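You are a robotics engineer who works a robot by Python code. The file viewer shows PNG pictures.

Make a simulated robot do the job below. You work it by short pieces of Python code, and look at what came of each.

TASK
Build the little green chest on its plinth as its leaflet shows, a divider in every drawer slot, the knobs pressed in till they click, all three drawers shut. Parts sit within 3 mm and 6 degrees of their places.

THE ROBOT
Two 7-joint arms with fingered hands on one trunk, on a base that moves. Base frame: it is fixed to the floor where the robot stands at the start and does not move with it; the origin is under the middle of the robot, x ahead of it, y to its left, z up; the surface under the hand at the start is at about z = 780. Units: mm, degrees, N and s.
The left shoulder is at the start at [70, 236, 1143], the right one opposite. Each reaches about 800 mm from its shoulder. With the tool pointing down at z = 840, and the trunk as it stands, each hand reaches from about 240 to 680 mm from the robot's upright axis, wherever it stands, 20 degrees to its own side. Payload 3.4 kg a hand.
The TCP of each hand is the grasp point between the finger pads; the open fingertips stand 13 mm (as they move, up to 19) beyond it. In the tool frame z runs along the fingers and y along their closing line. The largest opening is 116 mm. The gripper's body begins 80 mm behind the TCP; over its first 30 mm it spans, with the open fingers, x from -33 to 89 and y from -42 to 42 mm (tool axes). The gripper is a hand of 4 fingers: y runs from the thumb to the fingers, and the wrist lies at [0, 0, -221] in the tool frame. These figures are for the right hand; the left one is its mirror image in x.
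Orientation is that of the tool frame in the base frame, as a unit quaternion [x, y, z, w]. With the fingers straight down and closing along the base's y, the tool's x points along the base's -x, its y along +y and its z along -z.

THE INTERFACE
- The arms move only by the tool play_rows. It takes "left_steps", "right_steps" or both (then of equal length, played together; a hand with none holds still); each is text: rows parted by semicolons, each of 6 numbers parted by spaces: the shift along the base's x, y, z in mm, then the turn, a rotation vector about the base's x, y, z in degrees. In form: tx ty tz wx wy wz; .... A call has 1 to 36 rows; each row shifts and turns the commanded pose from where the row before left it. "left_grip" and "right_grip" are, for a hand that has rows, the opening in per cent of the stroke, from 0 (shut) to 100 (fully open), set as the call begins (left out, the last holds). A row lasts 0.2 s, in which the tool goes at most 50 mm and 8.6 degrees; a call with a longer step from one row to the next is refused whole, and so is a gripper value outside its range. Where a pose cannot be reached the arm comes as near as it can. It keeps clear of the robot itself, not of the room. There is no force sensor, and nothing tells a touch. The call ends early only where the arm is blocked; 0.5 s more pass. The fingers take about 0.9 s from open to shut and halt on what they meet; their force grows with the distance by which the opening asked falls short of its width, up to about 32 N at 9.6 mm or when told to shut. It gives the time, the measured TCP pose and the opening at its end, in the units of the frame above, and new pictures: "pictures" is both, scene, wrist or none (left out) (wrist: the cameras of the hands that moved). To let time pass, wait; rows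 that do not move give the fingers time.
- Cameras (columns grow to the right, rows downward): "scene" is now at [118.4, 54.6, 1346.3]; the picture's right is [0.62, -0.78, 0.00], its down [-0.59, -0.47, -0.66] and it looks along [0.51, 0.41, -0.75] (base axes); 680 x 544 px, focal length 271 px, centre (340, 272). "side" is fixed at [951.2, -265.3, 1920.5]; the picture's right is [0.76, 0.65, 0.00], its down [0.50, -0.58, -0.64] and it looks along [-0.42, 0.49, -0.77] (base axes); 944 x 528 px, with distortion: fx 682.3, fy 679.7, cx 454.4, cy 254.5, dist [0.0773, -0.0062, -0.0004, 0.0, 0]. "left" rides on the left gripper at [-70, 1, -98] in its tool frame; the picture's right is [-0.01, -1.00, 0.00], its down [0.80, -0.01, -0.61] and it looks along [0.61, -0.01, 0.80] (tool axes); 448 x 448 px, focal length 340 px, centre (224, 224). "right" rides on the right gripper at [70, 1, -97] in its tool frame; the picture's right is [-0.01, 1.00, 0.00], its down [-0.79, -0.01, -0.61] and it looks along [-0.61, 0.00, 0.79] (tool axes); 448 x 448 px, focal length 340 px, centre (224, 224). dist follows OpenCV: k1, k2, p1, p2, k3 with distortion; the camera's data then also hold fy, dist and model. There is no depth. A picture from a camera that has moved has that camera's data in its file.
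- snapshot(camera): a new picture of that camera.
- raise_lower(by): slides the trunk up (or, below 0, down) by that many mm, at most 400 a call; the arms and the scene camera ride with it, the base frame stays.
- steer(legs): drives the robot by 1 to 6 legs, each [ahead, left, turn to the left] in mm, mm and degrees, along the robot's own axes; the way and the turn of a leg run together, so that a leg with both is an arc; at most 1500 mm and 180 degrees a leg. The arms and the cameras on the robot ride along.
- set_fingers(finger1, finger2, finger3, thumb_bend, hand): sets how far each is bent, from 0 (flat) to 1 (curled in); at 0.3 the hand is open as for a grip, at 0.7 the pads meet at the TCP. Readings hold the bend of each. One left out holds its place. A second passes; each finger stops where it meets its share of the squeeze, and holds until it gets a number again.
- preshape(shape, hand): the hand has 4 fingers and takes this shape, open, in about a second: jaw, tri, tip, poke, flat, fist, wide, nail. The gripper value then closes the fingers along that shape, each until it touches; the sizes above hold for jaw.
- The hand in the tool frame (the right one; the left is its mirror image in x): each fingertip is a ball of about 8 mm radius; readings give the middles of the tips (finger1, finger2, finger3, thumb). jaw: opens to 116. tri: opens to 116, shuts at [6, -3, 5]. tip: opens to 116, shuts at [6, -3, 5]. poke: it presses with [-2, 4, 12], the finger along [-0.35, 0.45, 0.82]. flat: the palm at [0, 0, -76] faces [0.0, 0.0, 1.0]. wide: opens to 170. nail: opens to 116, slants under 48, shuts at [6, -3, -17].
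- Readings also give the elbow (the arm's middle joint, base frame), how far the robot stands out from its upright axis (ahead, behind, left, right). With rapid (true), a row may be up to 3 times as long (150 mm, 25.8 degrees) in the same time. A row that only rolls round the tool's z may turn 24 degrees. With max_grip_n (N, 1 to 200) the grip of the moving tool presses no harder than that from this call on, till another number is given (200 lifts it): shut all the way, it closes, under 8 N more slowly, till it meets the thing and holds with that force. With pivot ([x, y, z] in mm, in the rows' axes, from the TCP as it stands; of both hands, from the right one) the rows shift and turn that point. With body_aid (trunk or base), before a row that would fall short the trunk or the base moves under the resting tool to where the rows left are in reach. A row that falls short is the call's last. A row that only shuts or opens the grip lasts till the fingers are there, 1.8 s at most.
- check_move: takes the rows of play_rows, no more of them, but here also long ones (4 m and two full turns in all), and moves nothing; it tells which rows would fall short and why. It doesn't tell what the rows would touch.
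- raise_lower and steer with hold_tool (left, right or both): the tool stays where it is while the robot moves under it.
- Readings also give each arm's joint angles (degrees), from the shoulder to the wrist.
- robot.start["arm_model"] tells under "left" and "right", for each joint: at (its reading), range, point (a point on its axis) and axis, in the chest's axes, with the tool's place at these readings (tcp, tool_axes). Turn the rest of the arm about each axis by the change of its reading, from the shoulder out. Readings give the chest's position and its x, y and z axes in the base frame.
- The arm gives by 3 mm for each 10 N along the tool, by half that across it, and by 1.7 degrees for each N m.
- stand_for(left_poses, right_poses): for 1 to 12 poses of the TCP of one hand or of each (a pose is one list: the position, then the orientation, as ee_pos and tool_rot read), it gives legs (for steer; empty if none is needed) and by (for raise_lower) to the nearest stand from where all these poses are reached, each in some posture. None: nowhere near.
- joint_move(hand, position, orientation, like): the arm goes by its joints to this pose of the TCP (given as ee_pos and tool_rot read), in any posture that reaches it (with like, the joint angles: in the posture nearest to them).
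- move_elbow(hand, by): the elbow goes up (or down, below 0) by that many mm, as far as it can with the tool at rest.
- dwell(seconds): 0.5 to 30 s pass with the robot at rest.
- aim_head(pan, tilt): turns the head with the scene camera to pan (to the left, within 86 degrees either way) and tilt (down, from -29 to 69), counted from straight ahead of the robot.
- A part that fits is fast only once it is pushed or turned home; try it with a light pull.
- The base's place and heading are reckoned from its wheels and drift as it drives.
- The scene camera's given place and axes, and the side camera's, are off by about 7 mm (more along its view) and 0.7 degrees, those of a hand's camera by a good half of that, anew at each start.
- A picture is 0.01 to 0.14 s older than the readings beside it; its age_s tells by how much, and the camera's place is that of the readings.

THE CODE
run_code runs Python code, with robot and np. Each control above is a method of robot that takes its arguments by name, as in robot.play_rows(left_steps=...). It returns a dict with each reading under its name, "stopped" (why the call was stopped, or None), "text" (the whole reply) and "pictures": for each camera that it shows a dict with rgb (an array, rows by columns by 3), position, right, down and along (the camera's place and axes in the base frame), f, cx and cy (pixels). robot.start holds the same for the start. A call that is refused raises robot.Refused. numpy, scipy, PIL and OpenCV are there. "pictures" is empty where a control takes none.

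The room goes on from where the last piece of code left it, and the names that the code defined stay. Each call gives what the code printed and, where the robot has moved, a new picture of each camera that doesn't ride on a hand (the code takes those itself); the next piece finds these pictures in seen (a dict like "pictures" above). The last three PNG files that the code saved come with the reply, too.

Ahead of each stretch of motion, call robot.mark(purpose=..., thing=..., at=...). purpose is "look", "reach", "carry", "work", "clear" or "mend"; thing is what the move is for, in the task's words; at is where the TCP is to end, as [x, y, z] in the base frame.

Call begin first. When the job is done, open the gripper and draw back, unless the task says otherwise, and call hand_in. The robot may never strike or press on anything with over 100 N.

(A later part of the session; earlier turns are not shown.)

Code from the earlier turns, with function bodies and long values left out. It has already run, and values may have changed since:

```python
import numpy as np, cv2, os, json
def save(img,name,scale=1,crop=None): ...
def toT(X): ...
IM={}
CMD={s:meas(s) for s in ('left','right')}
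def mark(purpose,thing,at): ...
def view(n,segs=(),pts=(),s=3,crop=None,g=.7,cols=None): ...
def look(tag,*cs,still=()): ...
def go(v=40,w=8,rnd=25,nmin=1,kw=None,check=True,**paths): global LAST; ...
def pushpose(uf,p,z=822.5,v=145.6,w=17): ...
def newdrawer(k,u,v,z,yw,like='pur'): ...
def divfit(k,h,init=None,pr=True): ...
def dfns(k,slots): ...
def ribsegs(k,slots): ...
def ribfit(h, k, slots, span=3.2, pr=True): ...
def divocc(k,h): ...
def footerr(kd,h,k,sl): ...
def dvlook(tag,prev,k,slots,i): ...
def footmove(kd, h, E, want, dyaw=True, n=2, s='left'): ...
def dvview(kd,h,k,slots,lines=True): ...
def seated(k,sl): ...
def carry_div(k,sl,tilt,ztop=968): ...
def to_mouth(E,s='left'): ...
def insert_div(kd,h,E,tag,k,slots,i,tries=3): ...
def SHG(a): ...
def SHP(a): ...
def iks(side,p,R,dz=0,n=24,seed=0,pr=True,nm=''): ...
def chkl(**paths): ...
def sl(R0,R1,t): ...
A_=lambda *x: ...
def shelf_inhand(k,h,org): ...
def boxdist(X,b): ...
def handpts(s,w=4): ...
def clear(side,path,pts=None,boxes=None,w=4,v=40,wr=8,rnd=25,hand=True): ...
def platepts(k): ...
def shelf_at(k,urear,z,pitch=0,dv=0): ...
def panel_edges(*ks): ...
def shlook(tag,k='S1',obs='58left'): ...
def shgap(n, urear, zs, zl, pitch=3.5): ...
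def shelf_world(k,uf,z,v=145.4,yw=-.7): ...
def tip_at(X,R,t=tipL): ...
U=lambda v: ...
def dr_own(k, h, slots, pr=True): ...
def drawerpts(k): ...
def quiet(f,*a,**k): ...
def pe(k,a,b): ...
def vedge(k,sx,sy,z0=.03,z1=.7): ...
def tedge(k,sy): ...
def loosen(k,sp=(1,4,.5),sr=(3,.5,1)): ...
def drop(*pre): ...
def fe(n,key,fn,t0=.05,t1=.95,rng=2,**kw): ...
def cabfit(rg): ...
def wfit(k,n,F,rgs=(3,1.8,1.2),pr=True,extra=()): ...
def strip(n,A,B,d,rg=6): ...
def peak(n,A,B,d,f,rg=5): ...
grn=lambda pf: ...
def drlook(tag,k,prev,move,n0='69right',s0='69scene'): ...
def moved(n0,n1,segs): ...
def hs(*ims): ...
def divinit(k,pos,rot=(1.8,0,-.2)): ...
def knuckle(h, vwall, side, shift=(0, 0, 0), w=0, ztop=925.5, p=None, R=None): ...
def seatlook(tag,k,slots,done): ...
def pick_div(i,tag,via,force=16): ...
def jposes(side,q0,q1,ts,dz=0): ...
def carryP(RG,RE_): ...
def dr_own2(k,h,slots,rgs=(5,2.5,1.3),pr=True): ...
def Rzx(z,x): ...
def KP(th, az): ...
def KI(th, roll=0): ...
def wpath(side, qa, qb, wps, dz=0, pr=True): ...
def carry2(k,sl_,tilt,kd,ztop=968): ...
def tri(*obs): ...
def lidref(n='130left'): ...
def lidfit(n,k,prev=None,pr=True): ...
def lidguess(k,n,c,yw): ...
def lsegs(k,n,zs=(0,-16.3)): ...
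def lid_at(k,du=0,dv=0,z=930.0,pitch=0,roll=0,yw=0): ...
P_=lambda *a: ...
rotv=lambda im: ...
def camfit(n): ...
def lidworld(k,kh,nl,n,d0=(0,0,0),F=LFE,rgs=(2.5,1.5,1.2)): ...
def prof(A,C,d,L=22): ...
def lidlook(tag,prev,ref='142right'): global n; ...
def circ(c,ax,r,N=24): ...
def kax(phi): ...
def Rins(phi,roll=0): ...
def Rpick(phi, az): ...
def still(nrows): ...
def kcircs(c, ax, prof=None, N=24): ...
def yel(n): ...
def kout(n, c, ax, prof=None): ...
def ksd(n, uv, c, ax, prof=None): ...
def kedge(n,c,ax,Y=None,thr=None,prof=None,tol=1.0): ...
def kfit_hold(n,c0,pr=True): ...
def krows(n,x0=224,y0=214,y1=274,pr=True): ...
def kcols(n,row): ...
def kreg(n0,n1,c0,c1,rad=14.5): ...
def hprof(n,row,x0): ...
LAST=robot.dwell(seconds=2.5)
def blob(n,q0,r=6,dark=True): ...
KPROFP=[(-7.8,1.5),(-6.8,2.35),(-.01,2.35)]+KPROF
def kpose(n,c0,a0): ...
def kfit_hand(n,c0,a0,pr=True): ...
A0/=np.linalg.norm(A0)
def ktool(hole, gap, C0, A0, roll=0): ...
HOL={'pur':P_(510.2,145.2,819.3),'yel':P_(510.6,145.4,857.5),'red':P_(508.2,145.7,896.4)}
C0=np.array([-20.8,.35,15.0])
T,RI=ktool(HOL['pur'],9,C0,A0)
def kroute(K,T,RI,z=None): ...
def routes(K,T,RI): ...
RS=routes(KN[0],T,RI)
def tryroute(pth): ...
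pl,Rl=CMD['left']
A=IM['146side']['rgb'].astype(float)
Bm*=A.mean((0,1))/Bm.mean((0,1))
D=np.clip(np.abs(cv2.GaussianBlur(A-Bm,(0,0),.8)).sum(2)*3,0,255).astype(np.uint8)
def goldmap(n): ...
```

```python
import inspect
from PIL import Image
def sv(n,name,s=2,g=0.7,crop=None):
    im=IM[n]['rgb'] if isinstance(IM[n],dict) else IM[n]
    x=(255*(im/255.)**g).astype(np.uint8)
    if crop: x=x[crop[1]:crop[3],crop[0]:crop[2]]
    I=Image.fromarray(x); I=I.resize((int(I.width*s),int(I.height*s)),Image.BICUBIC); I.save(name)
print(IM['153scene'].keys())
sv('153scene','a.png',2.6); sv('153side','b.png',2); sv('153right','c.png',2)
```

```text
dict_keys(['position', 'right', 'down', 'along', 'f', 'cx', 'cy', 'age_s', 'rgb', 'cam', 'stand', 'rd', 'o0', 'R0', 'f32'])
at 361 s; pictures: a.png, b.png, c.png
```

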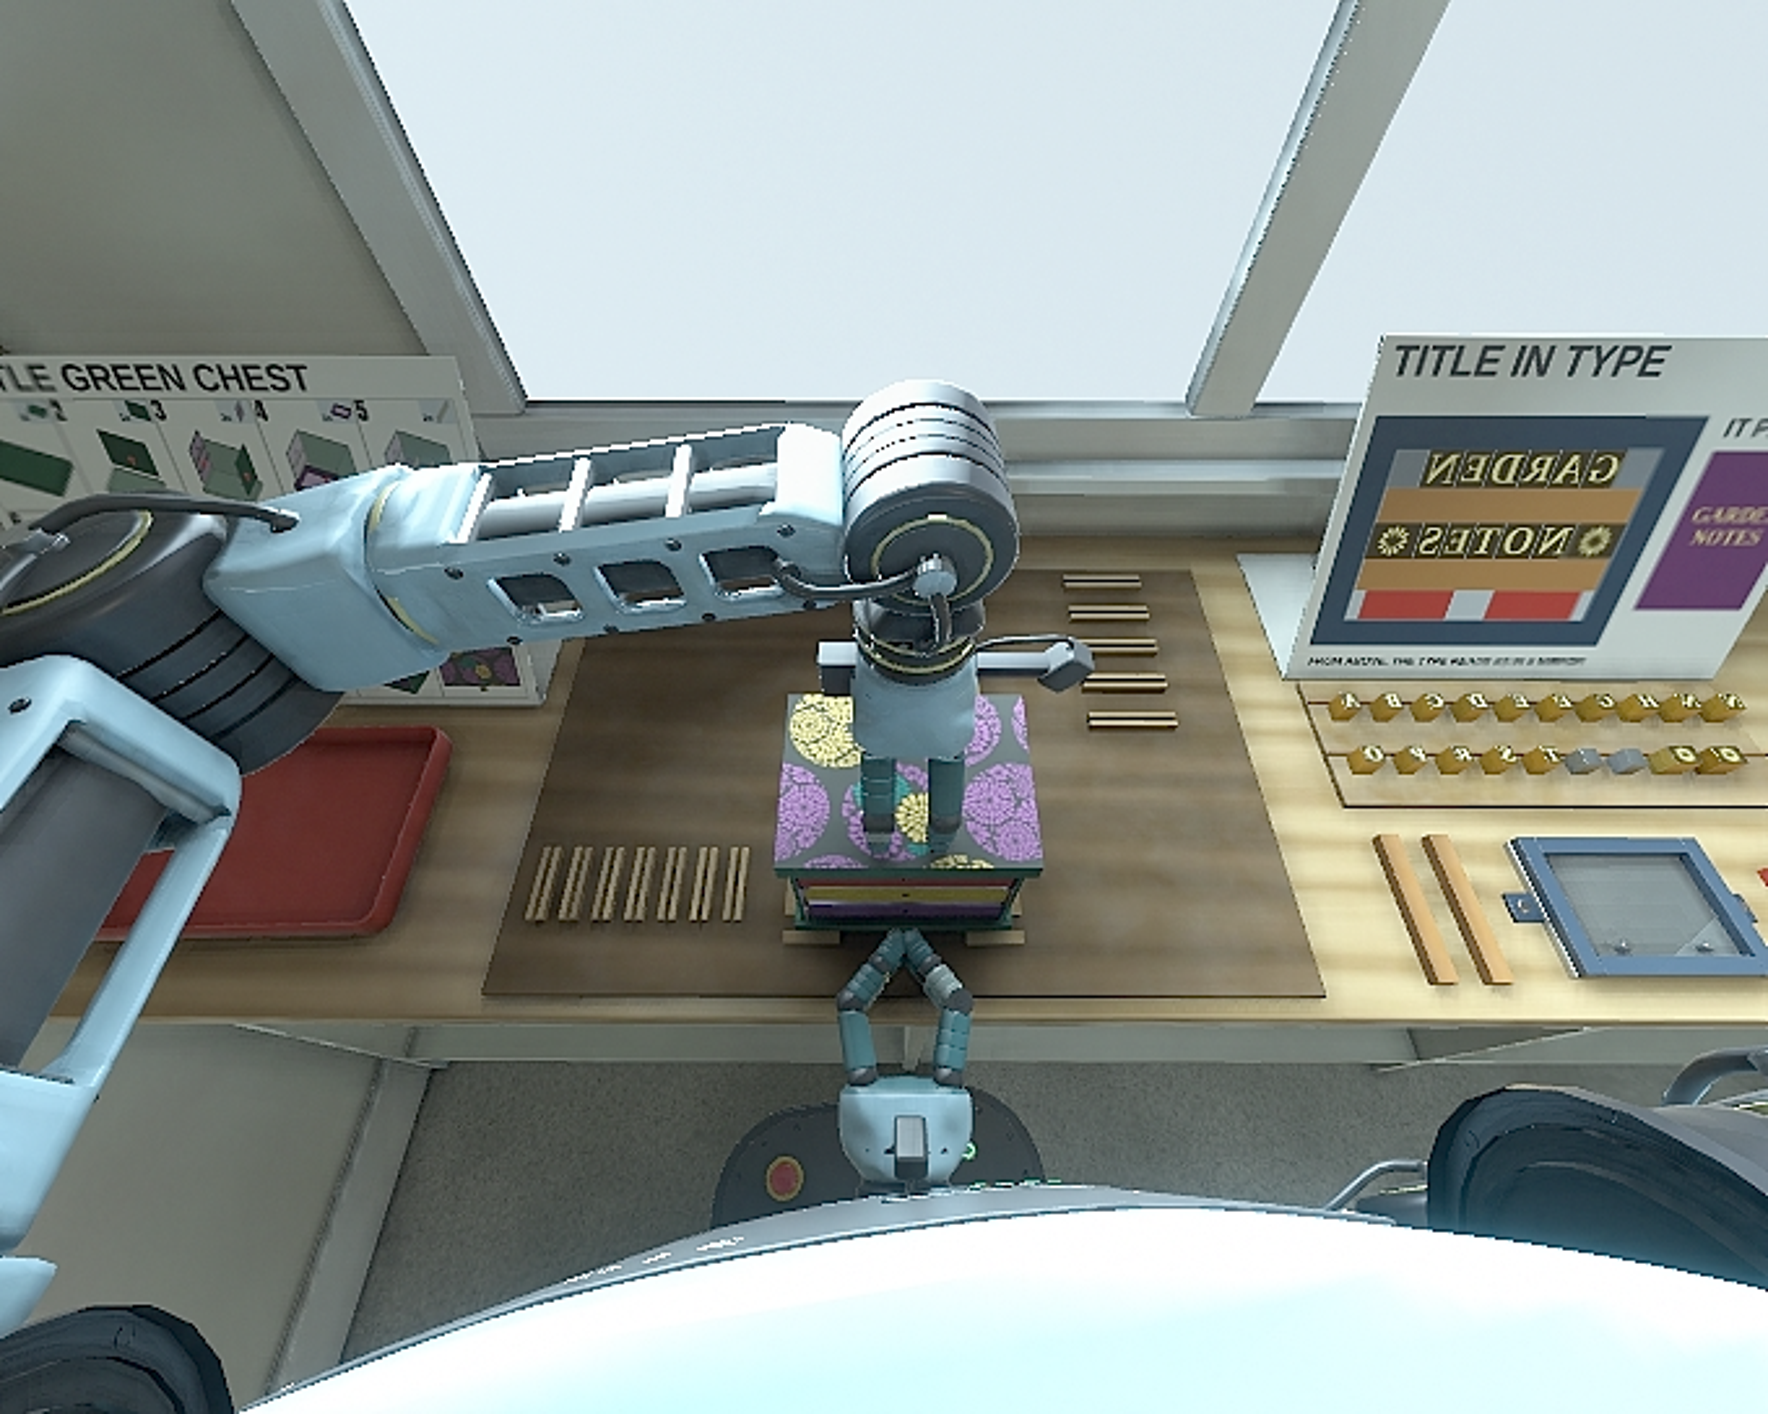

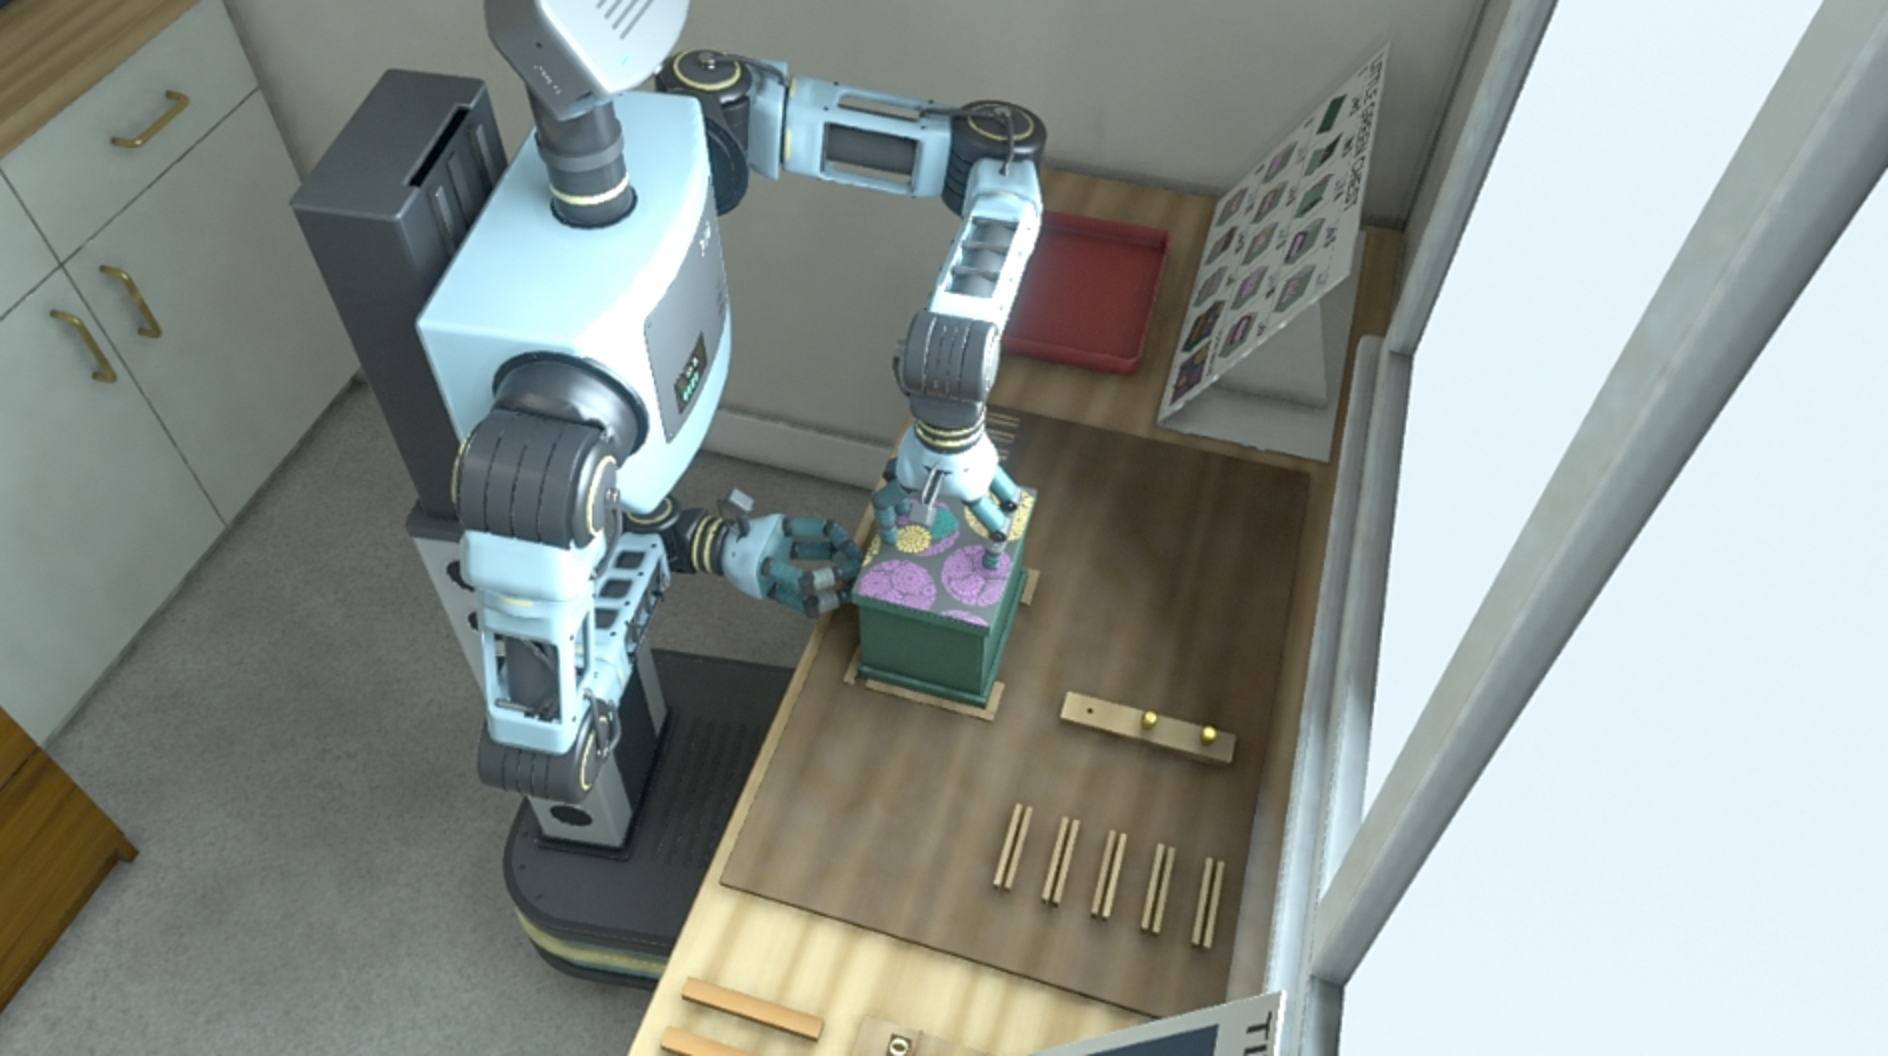

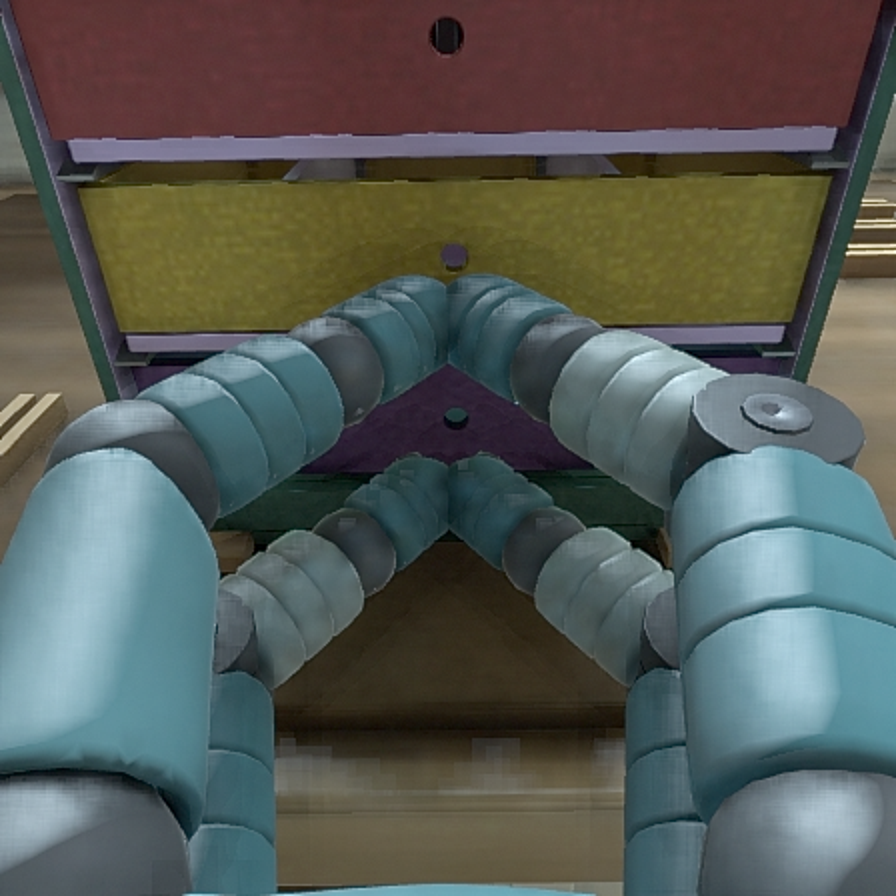

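```python
import cv2
def avgshot(cam,N=6):
    A=[robot.snapshot(camera=cam)['pictures'][cam]['rgb'].astype(np.float32) for _ in range(N)]
    return A
def dif(a_,b_):
    A=cv2.GaussianBlur(a_.astype(np.float32),(0,0),0.8);B=cv2.GaussianBlur(b_.astype(np.float32),(0,0),0.8)
    gA=cv2.GaussianBlur(A,(0,0),12)+8;gB=cv2.GaussianBlur(B,(0,0),12)+8
    return np.abs((A+8)/gA-(B+8)/gB).max(2)
for k in ['142scene','146scene','153scene']:
    print(k,IM[k]['position'],IM[k]['along'])
D=dif(IM['146side']['rgb'],IM['153side']['rgb'])
Image.fromarray(np.clip(D*900,0,255).astype(np.uint8)).resize((1888,1056)).save('a.png')
D=dif(IM['146scene']['rgb'],IM['153scene']['rgb'])
Image.fromarray(np.clip(D*900,0,255).astype(np.uint8)).resize((1700,1360)).save('b.png')
sv('146scene','c.png',2.6)
```

```text
142scene [ 250.2  281.3 1354.9] [ 0.51  0.22 -0.83]
146scene [ 249.9  281.2 1355. ] [ 0.51  0.22 -0.83]
153scene [ 247.2  281.7 1356.7] [ 0.51  0.22 -0.83]
at 361 s; pictures: a.png, b.png, c.png
```

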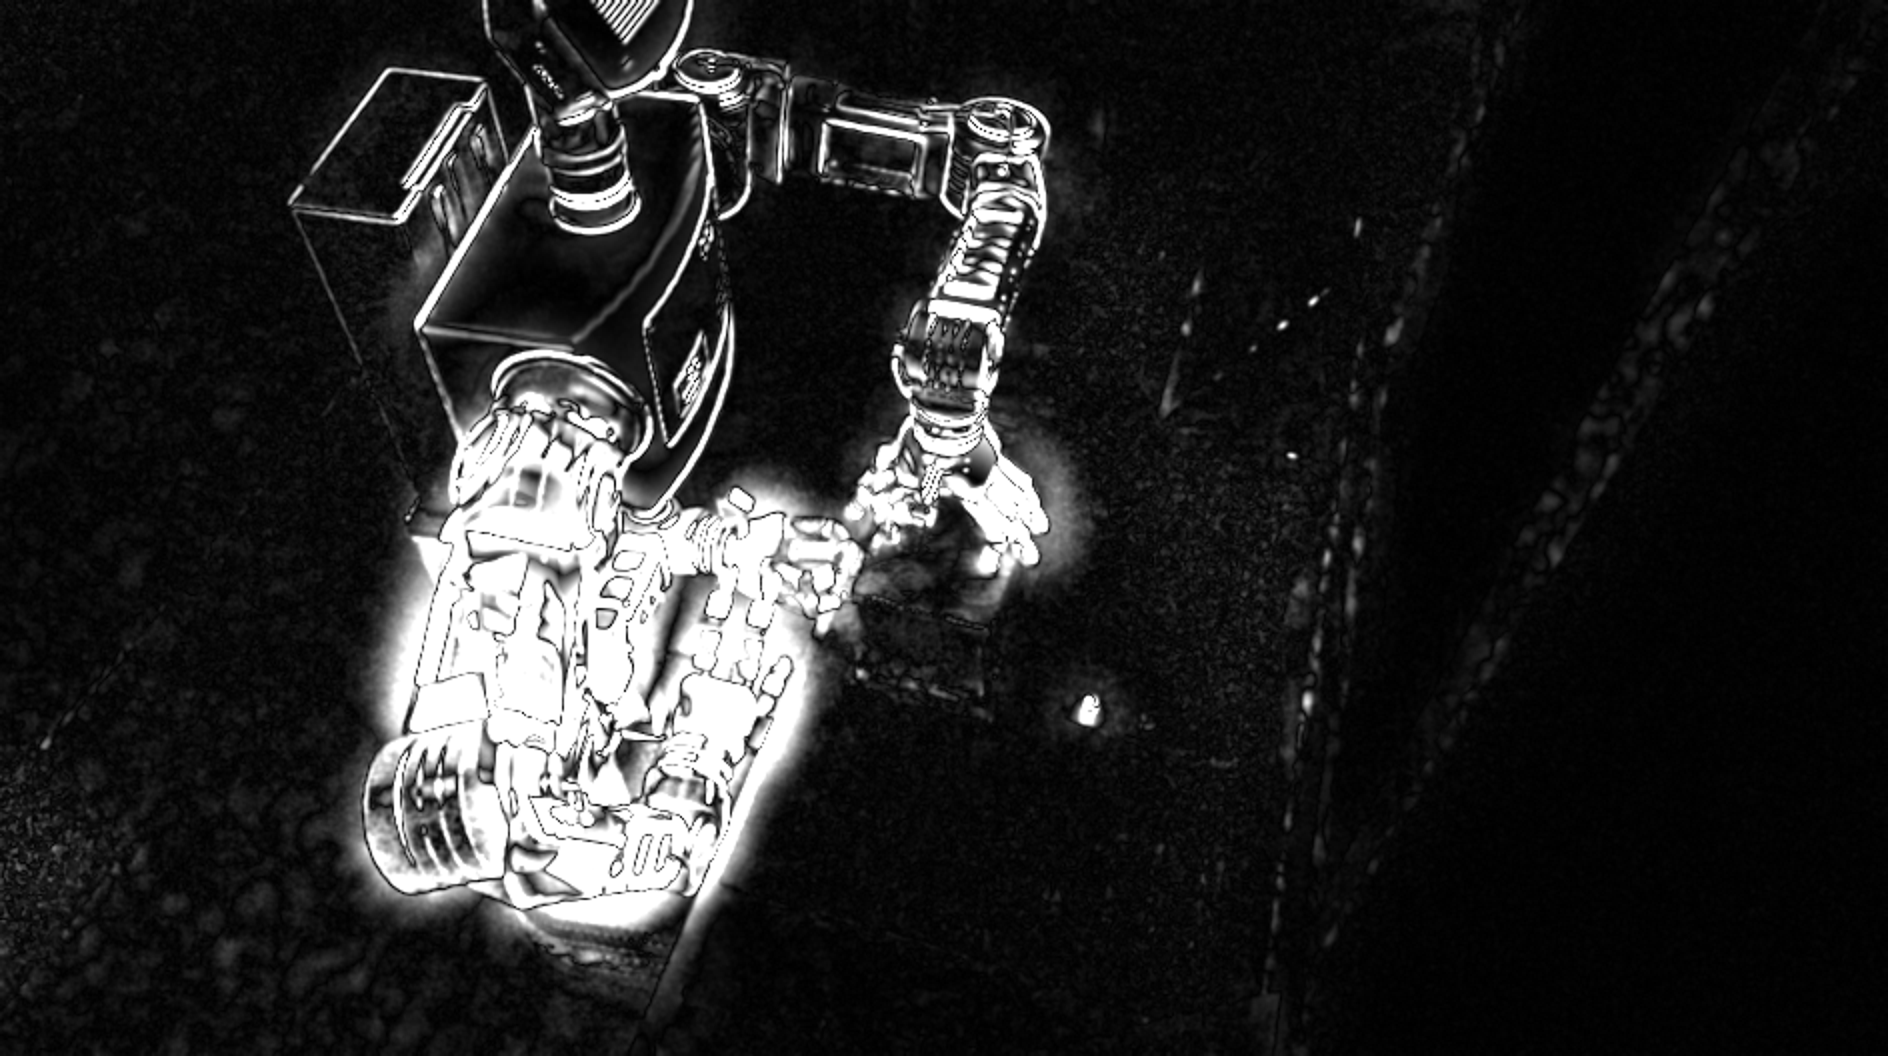

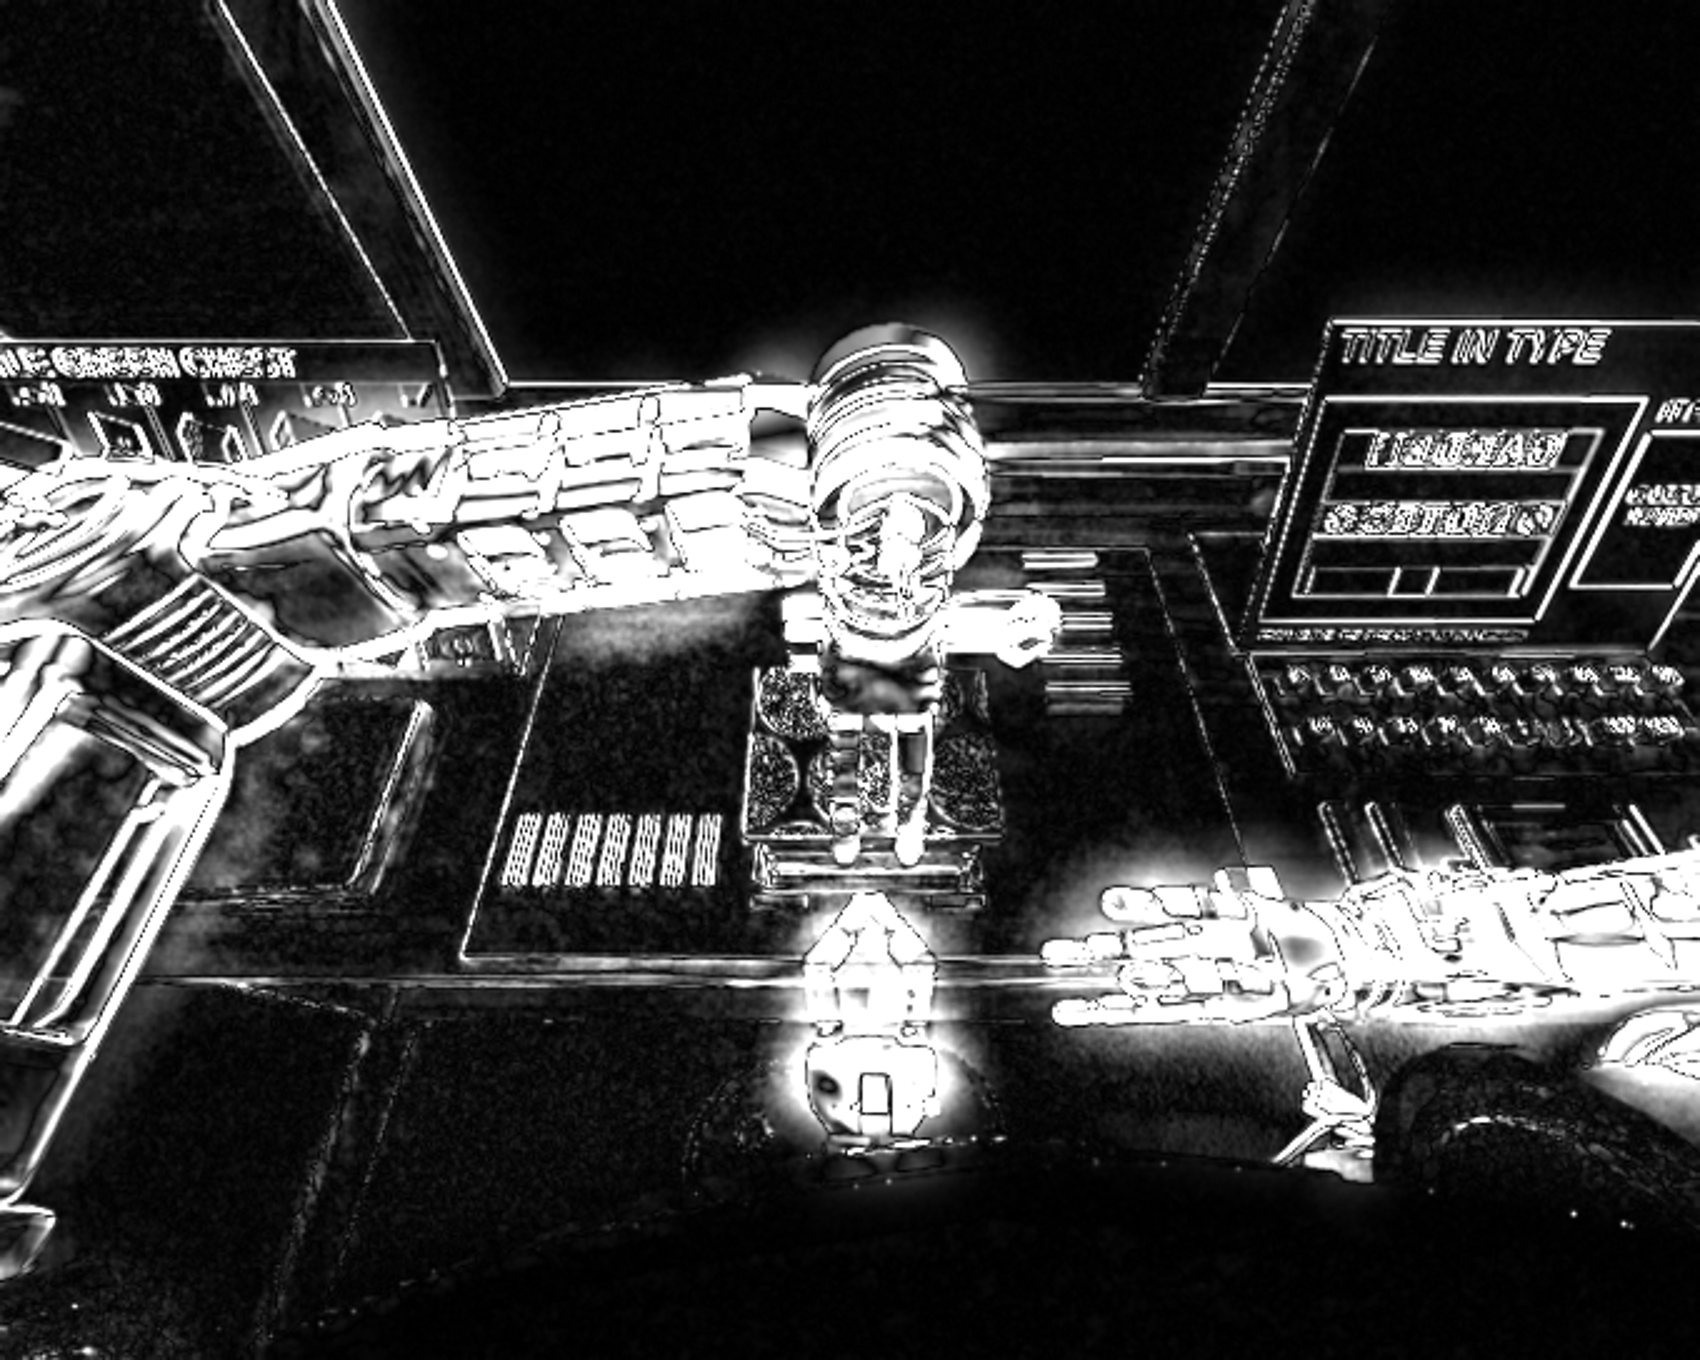

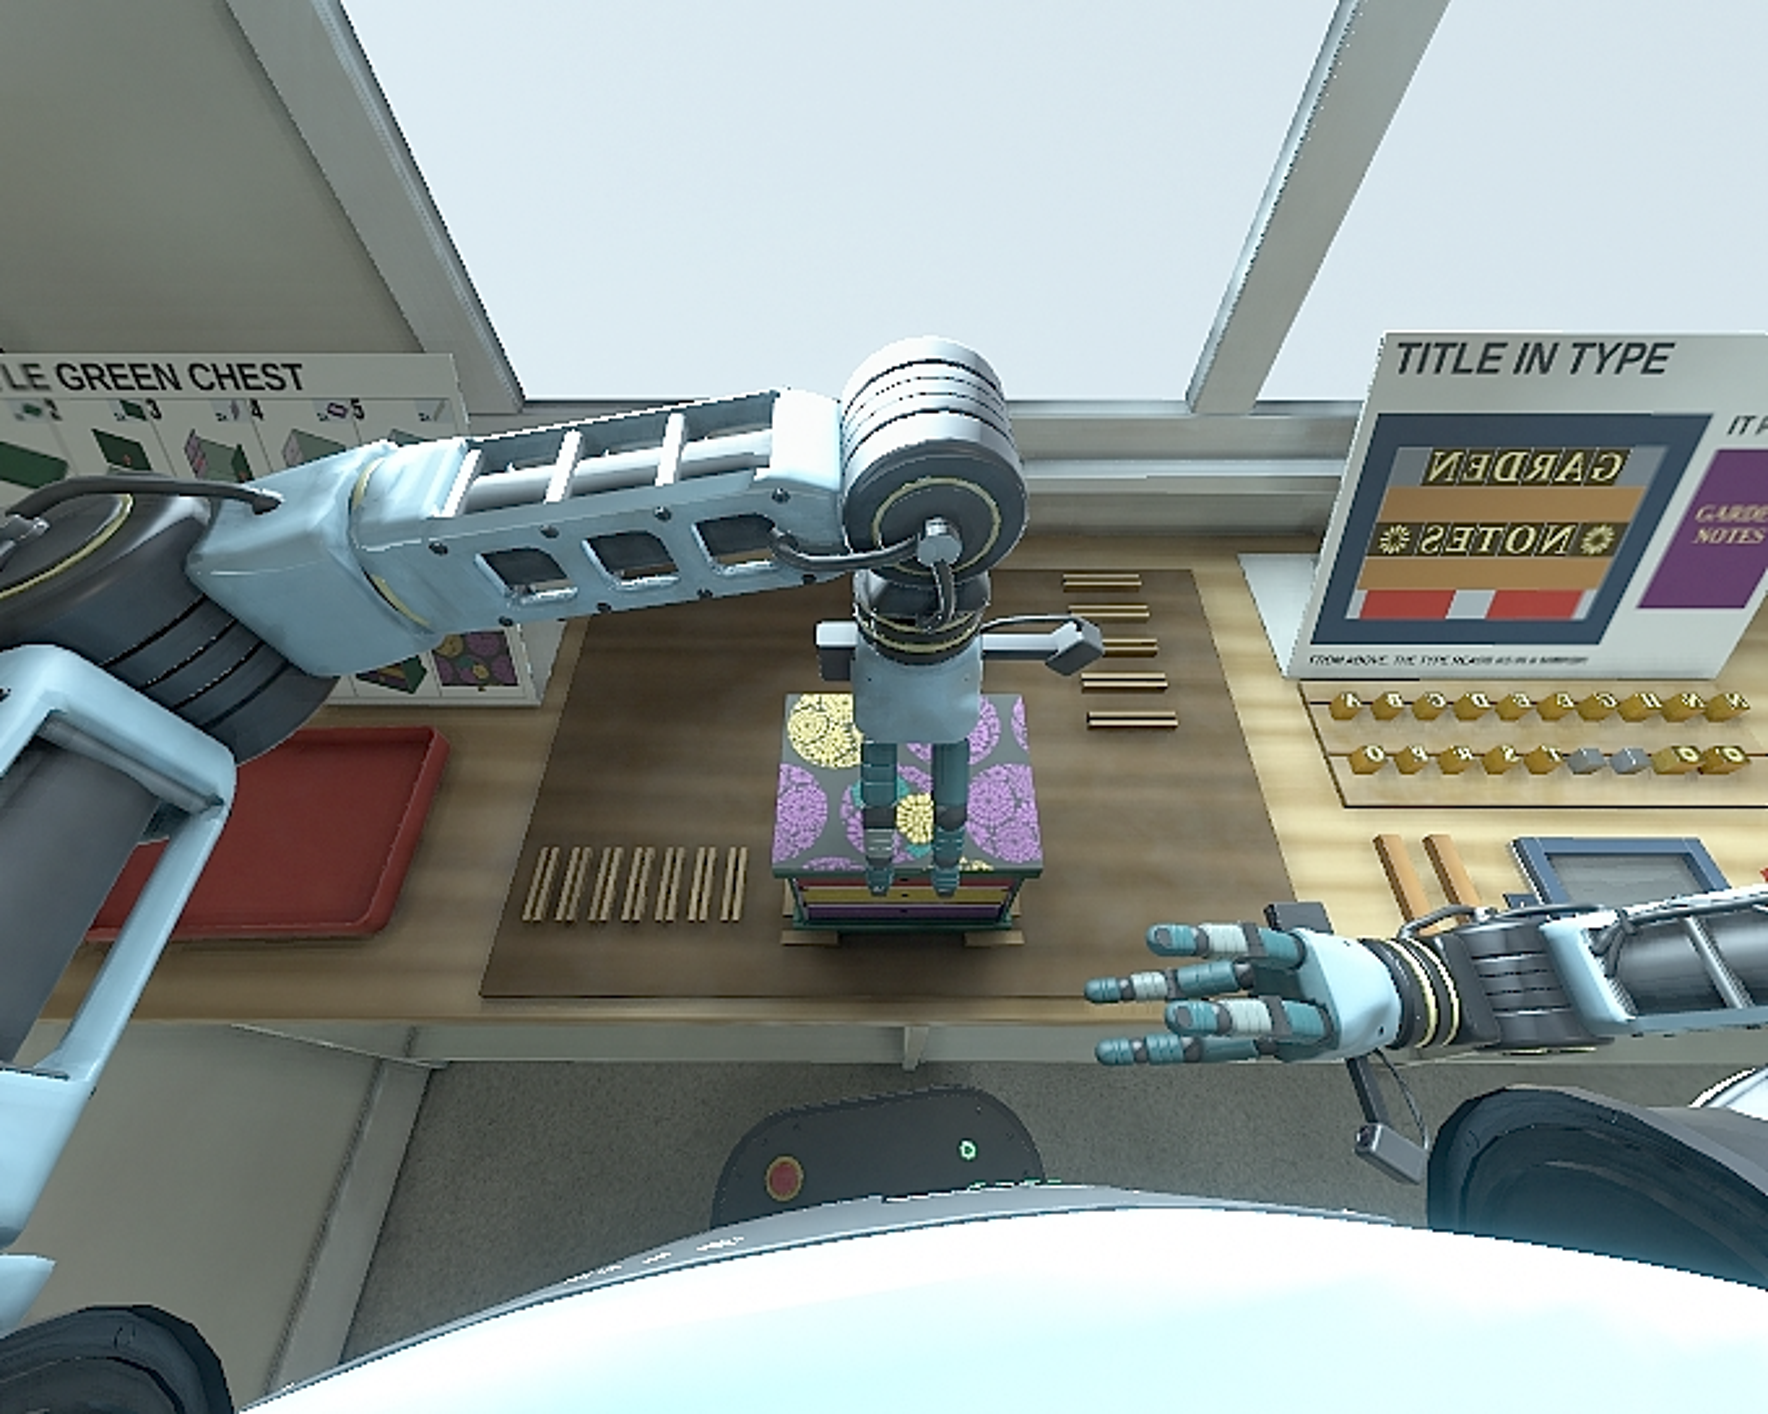

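```python
S_=np.mean(avgshot('side',5),0); C_=np.mean(avgshot('scene',5),0)
def sva(im,name,s=2,g=0.6,crop=None):
    x=im.astype(np.float32)
    if crop: x=x[crop[1]:crop[3],crop[0]:crop[2]]
    x=(255*(np.clip(x,0,255)/255.)**g).astype(np.uint8)
    I=Image.fromarray(x); I=I.resize((int(I.width*s),int(I.height*s)),Image.BICUBIC); I.save(name)
sva(S_,'a.png',5.5,0.55,(170,190,470,528))
sva(C_,'b.png',2.8*1.0,0.55,(0,340,680,544))
sva(C_,'c.png',6,0.55,(250,330,560,480))
```

```text
at 361 s; pictures: a.png, b.png, c.png
```

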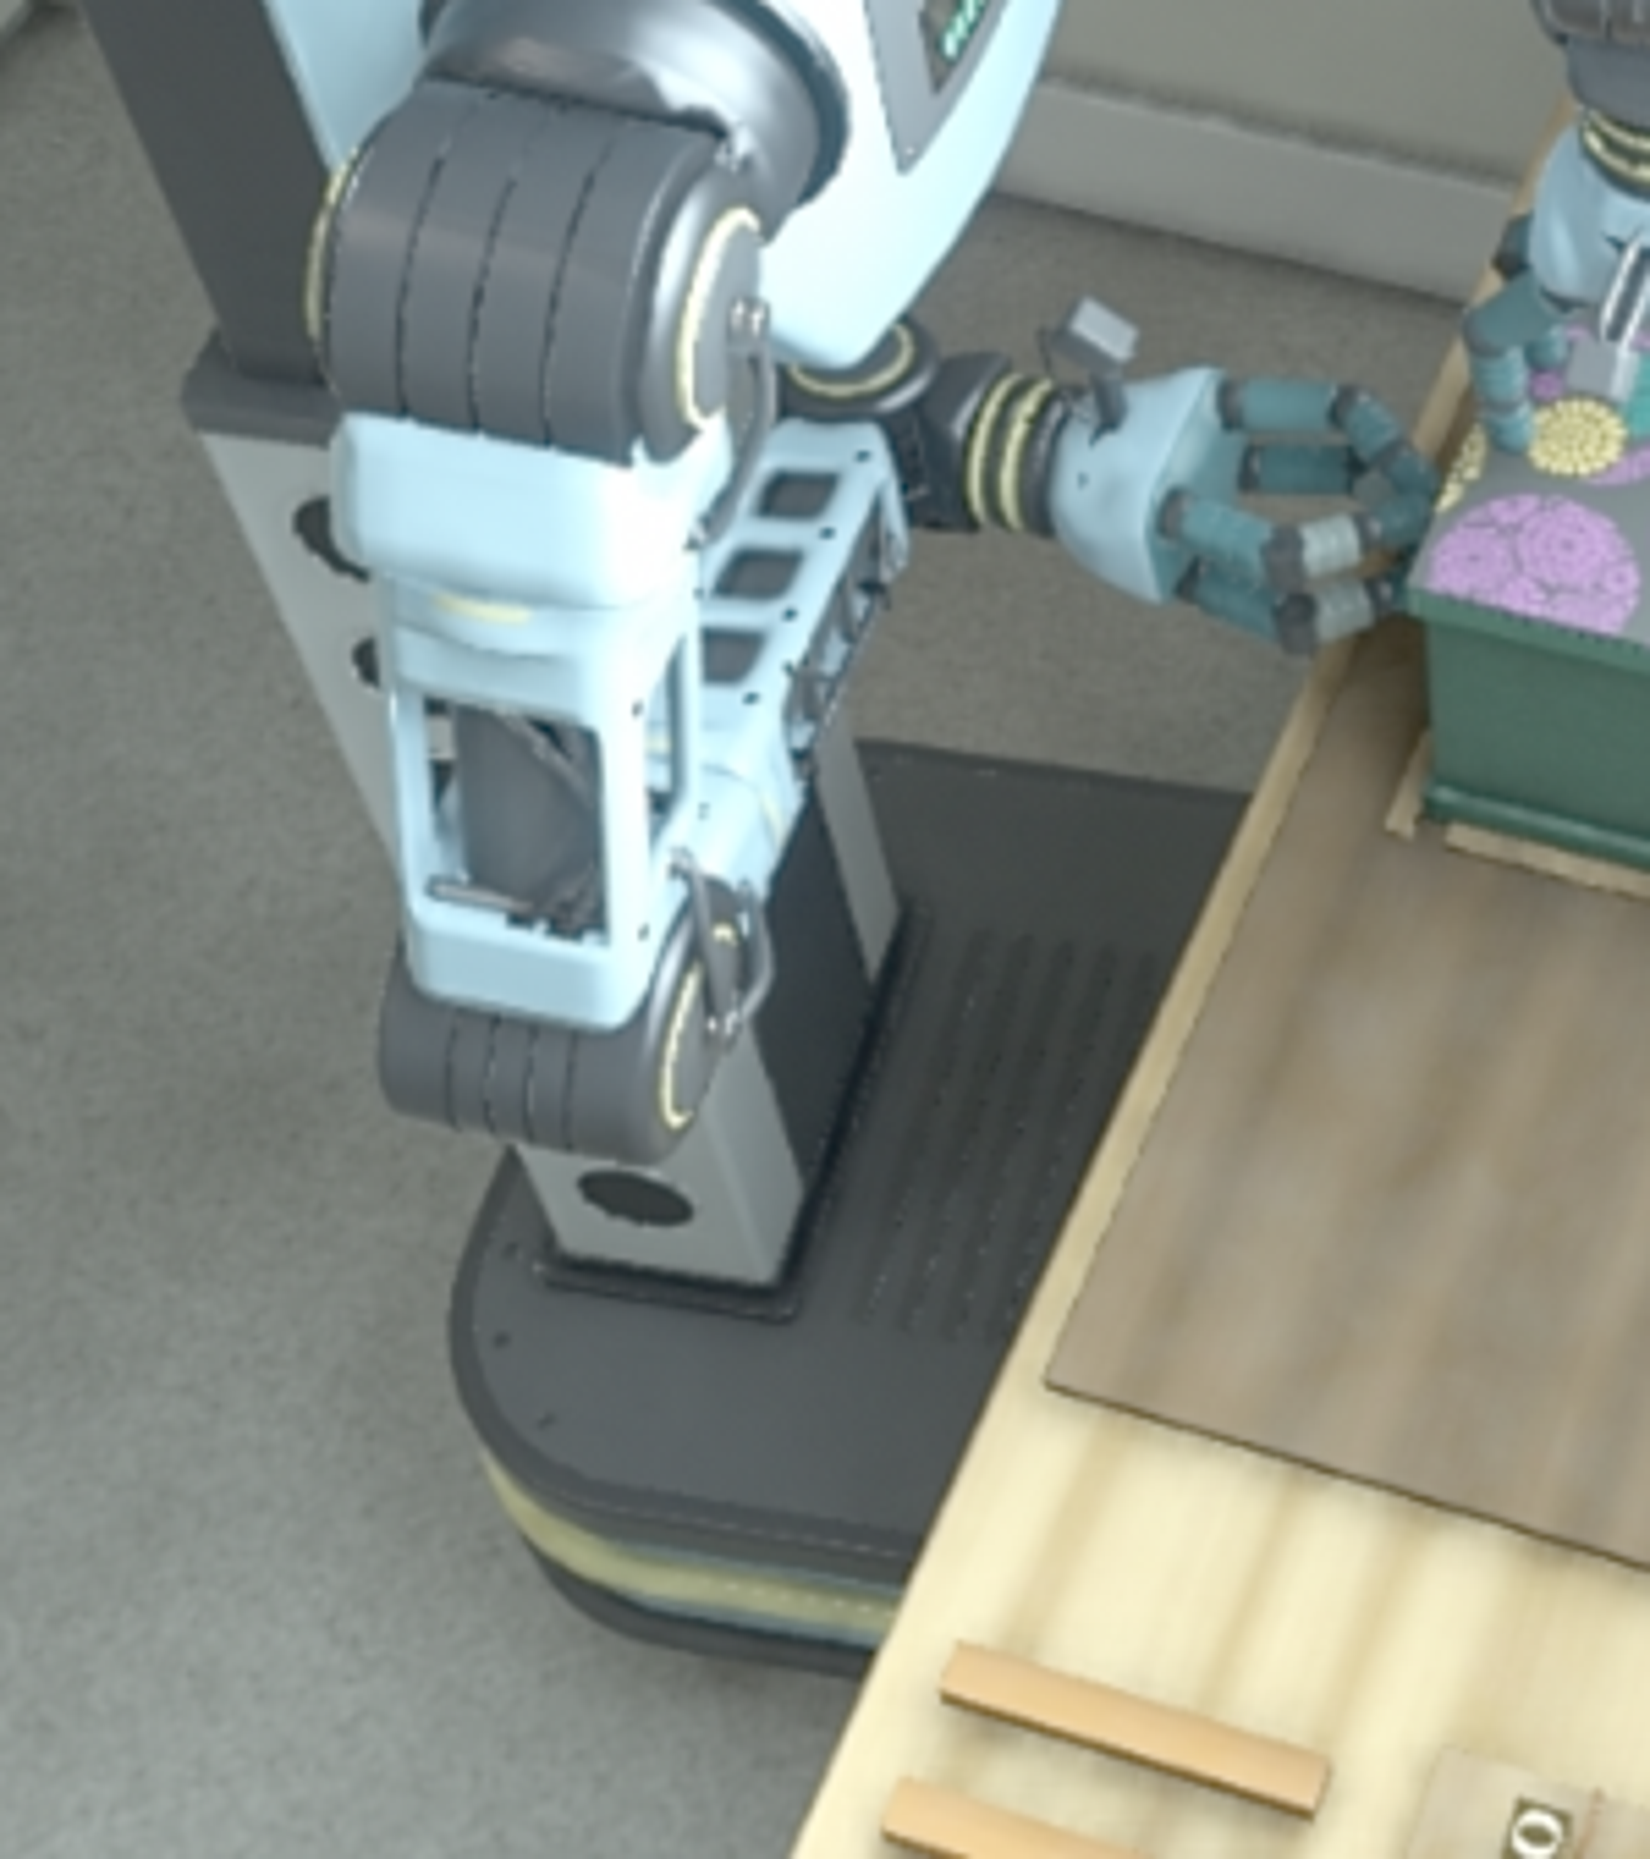

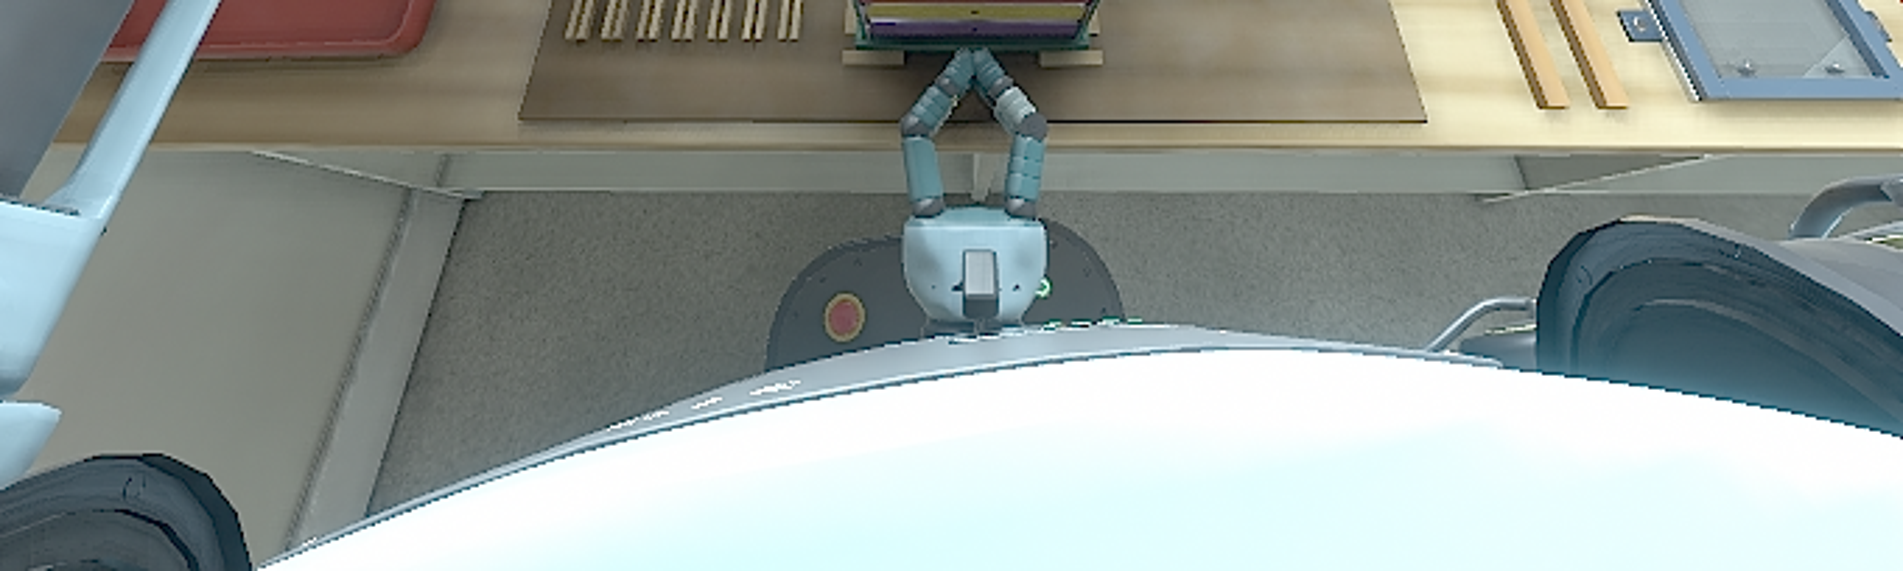

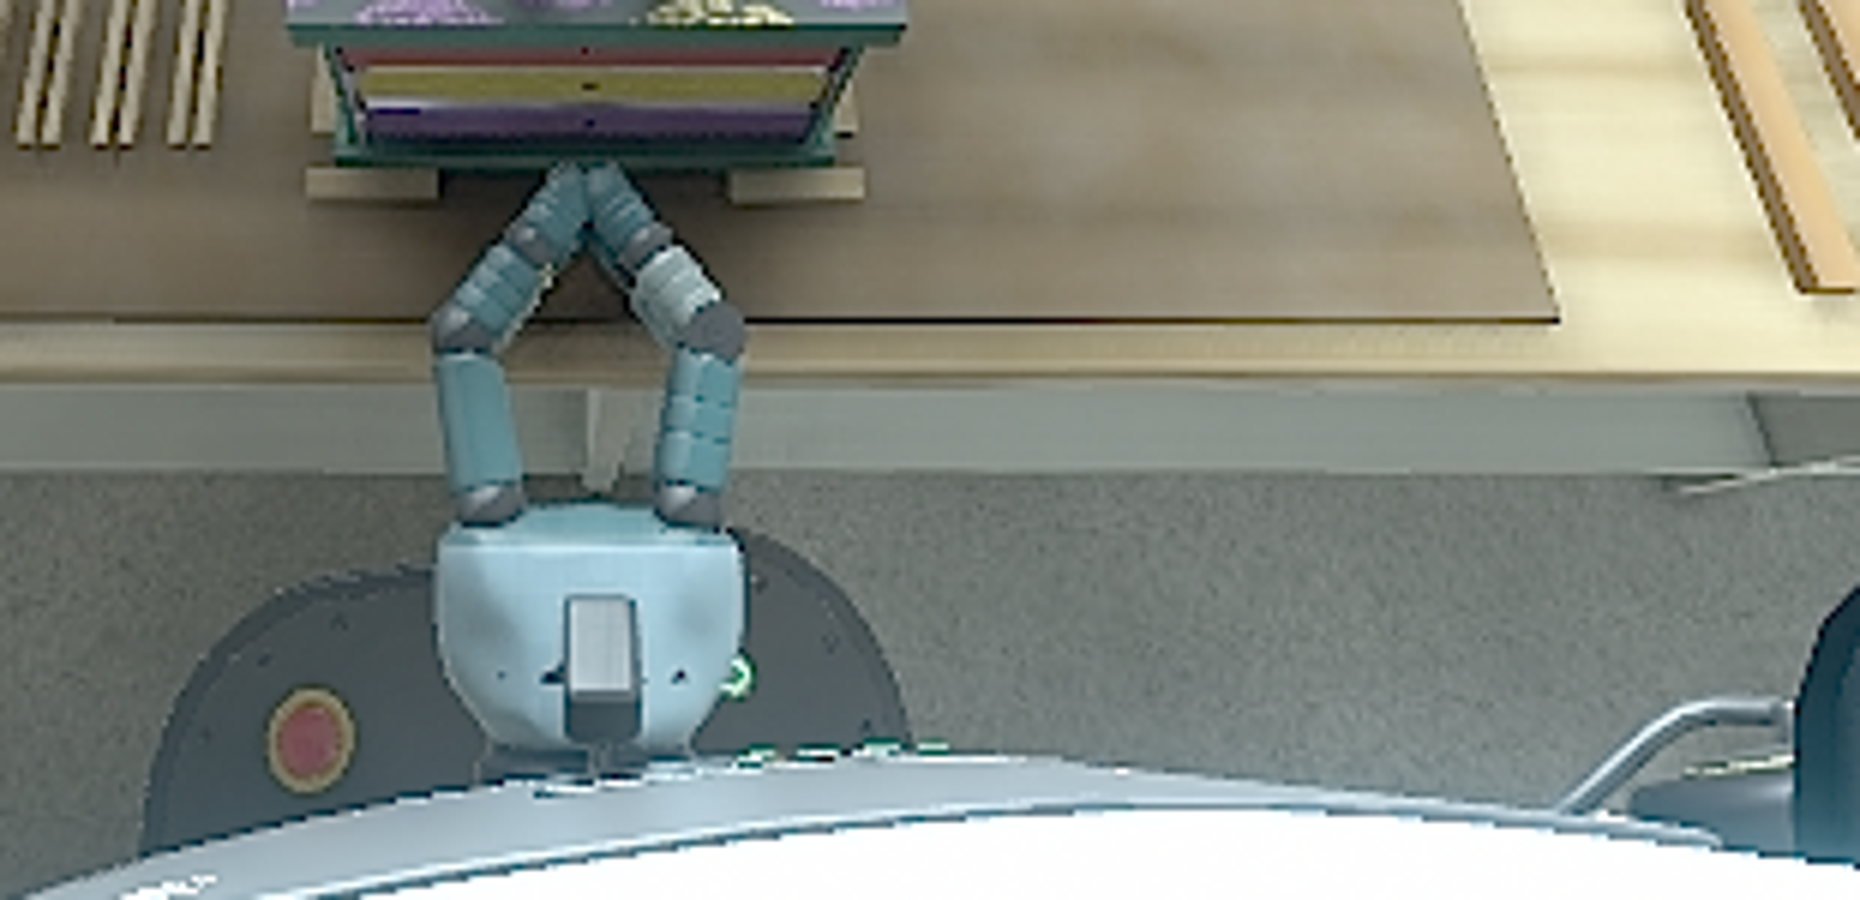

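```python
for k in ['147right','148right','149right','150right','151right','152right']:
    r=IM[k]['rd']
    print(k,r.get('time'),np.round(toT(np.array(r['right_ee_pos'])),1),r['right_width'],r['right_bend'],r['right_fingertips'])
ims=[]
for k in ['149right','150right','151right','152right']:
    x=(255*(IM[k]['rgb'][150:330,134:314]/255.)**0.7).astype(np.uint8)
    ims.append(np.array(Image.fromarray(x).resize((900,900),Image.BICUBIC)))
Image.fromarray(np.vstack([np.hstack(ims[:2]),np.hstack(ims[2:])])).save('a.png')
sv('152right','b.png',2); sv('152left','c.png',2)
```

```text
147right 348.5 [730.2 102.2 844.8] 24.3 [0.61, 0.61, 0.61, 0.61] [[18.7, 21.2, 5.0], [-19.0, 20.9, 5.4], [-18.7, -21.4, 4.2], [19.5, -21.2, 5.0]]
148right 349.7 [730.6 100.6 815.3] 24.3 [0.61, 0.61, 0.61, 0.61] [[18.7, 21.2, 5.0], [-19.0, 20.9, 5.4], [-18.7, -21.4, 4.2], [19.5, -21.2, 5.0]]
149right 351.2 [730.5 100.7 815.2] 2.3 [0.71, 0.67, 0.67, 0.72] [[18.7, 5.7, 3.6], [-19.0, 11.8, 5.2], [-19.0, -11.6, 5.1], [18.7, -5.4, 2.6]]
150right 352.4 [730.2 100.7 838.3] 2.2 [0.71, 0.67, 0.67, 0.72] [[18.7, 5.7, 3.6], [-19.0, 11.8, 5.2], [-19.0, -11.6, 5.1], [18.7, -5.4, 2.6]]
151right 354.9 [730.2 100.6 838.2] 2.2 [0.71, 0.67, 0.67, 0.72] [[18.7, 5.7, 3.6], [-19.0, 11.8, 5.2], [-19.0, -11.6, 5.1], [18.7, -5.4, 2.6]]
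152right 354.9 [730.2 100.6 838.2] 2.2 [0.71, 0.67, 0.67, 0.72] [[18.7, 5.7, 3.6], [-19.0, 11.8, 5.2], [-19.0, -11.6, 5.1], [18.7, -5.4, 2.6]]
at 361 s; pictures: a.png, b.png, c.png
```

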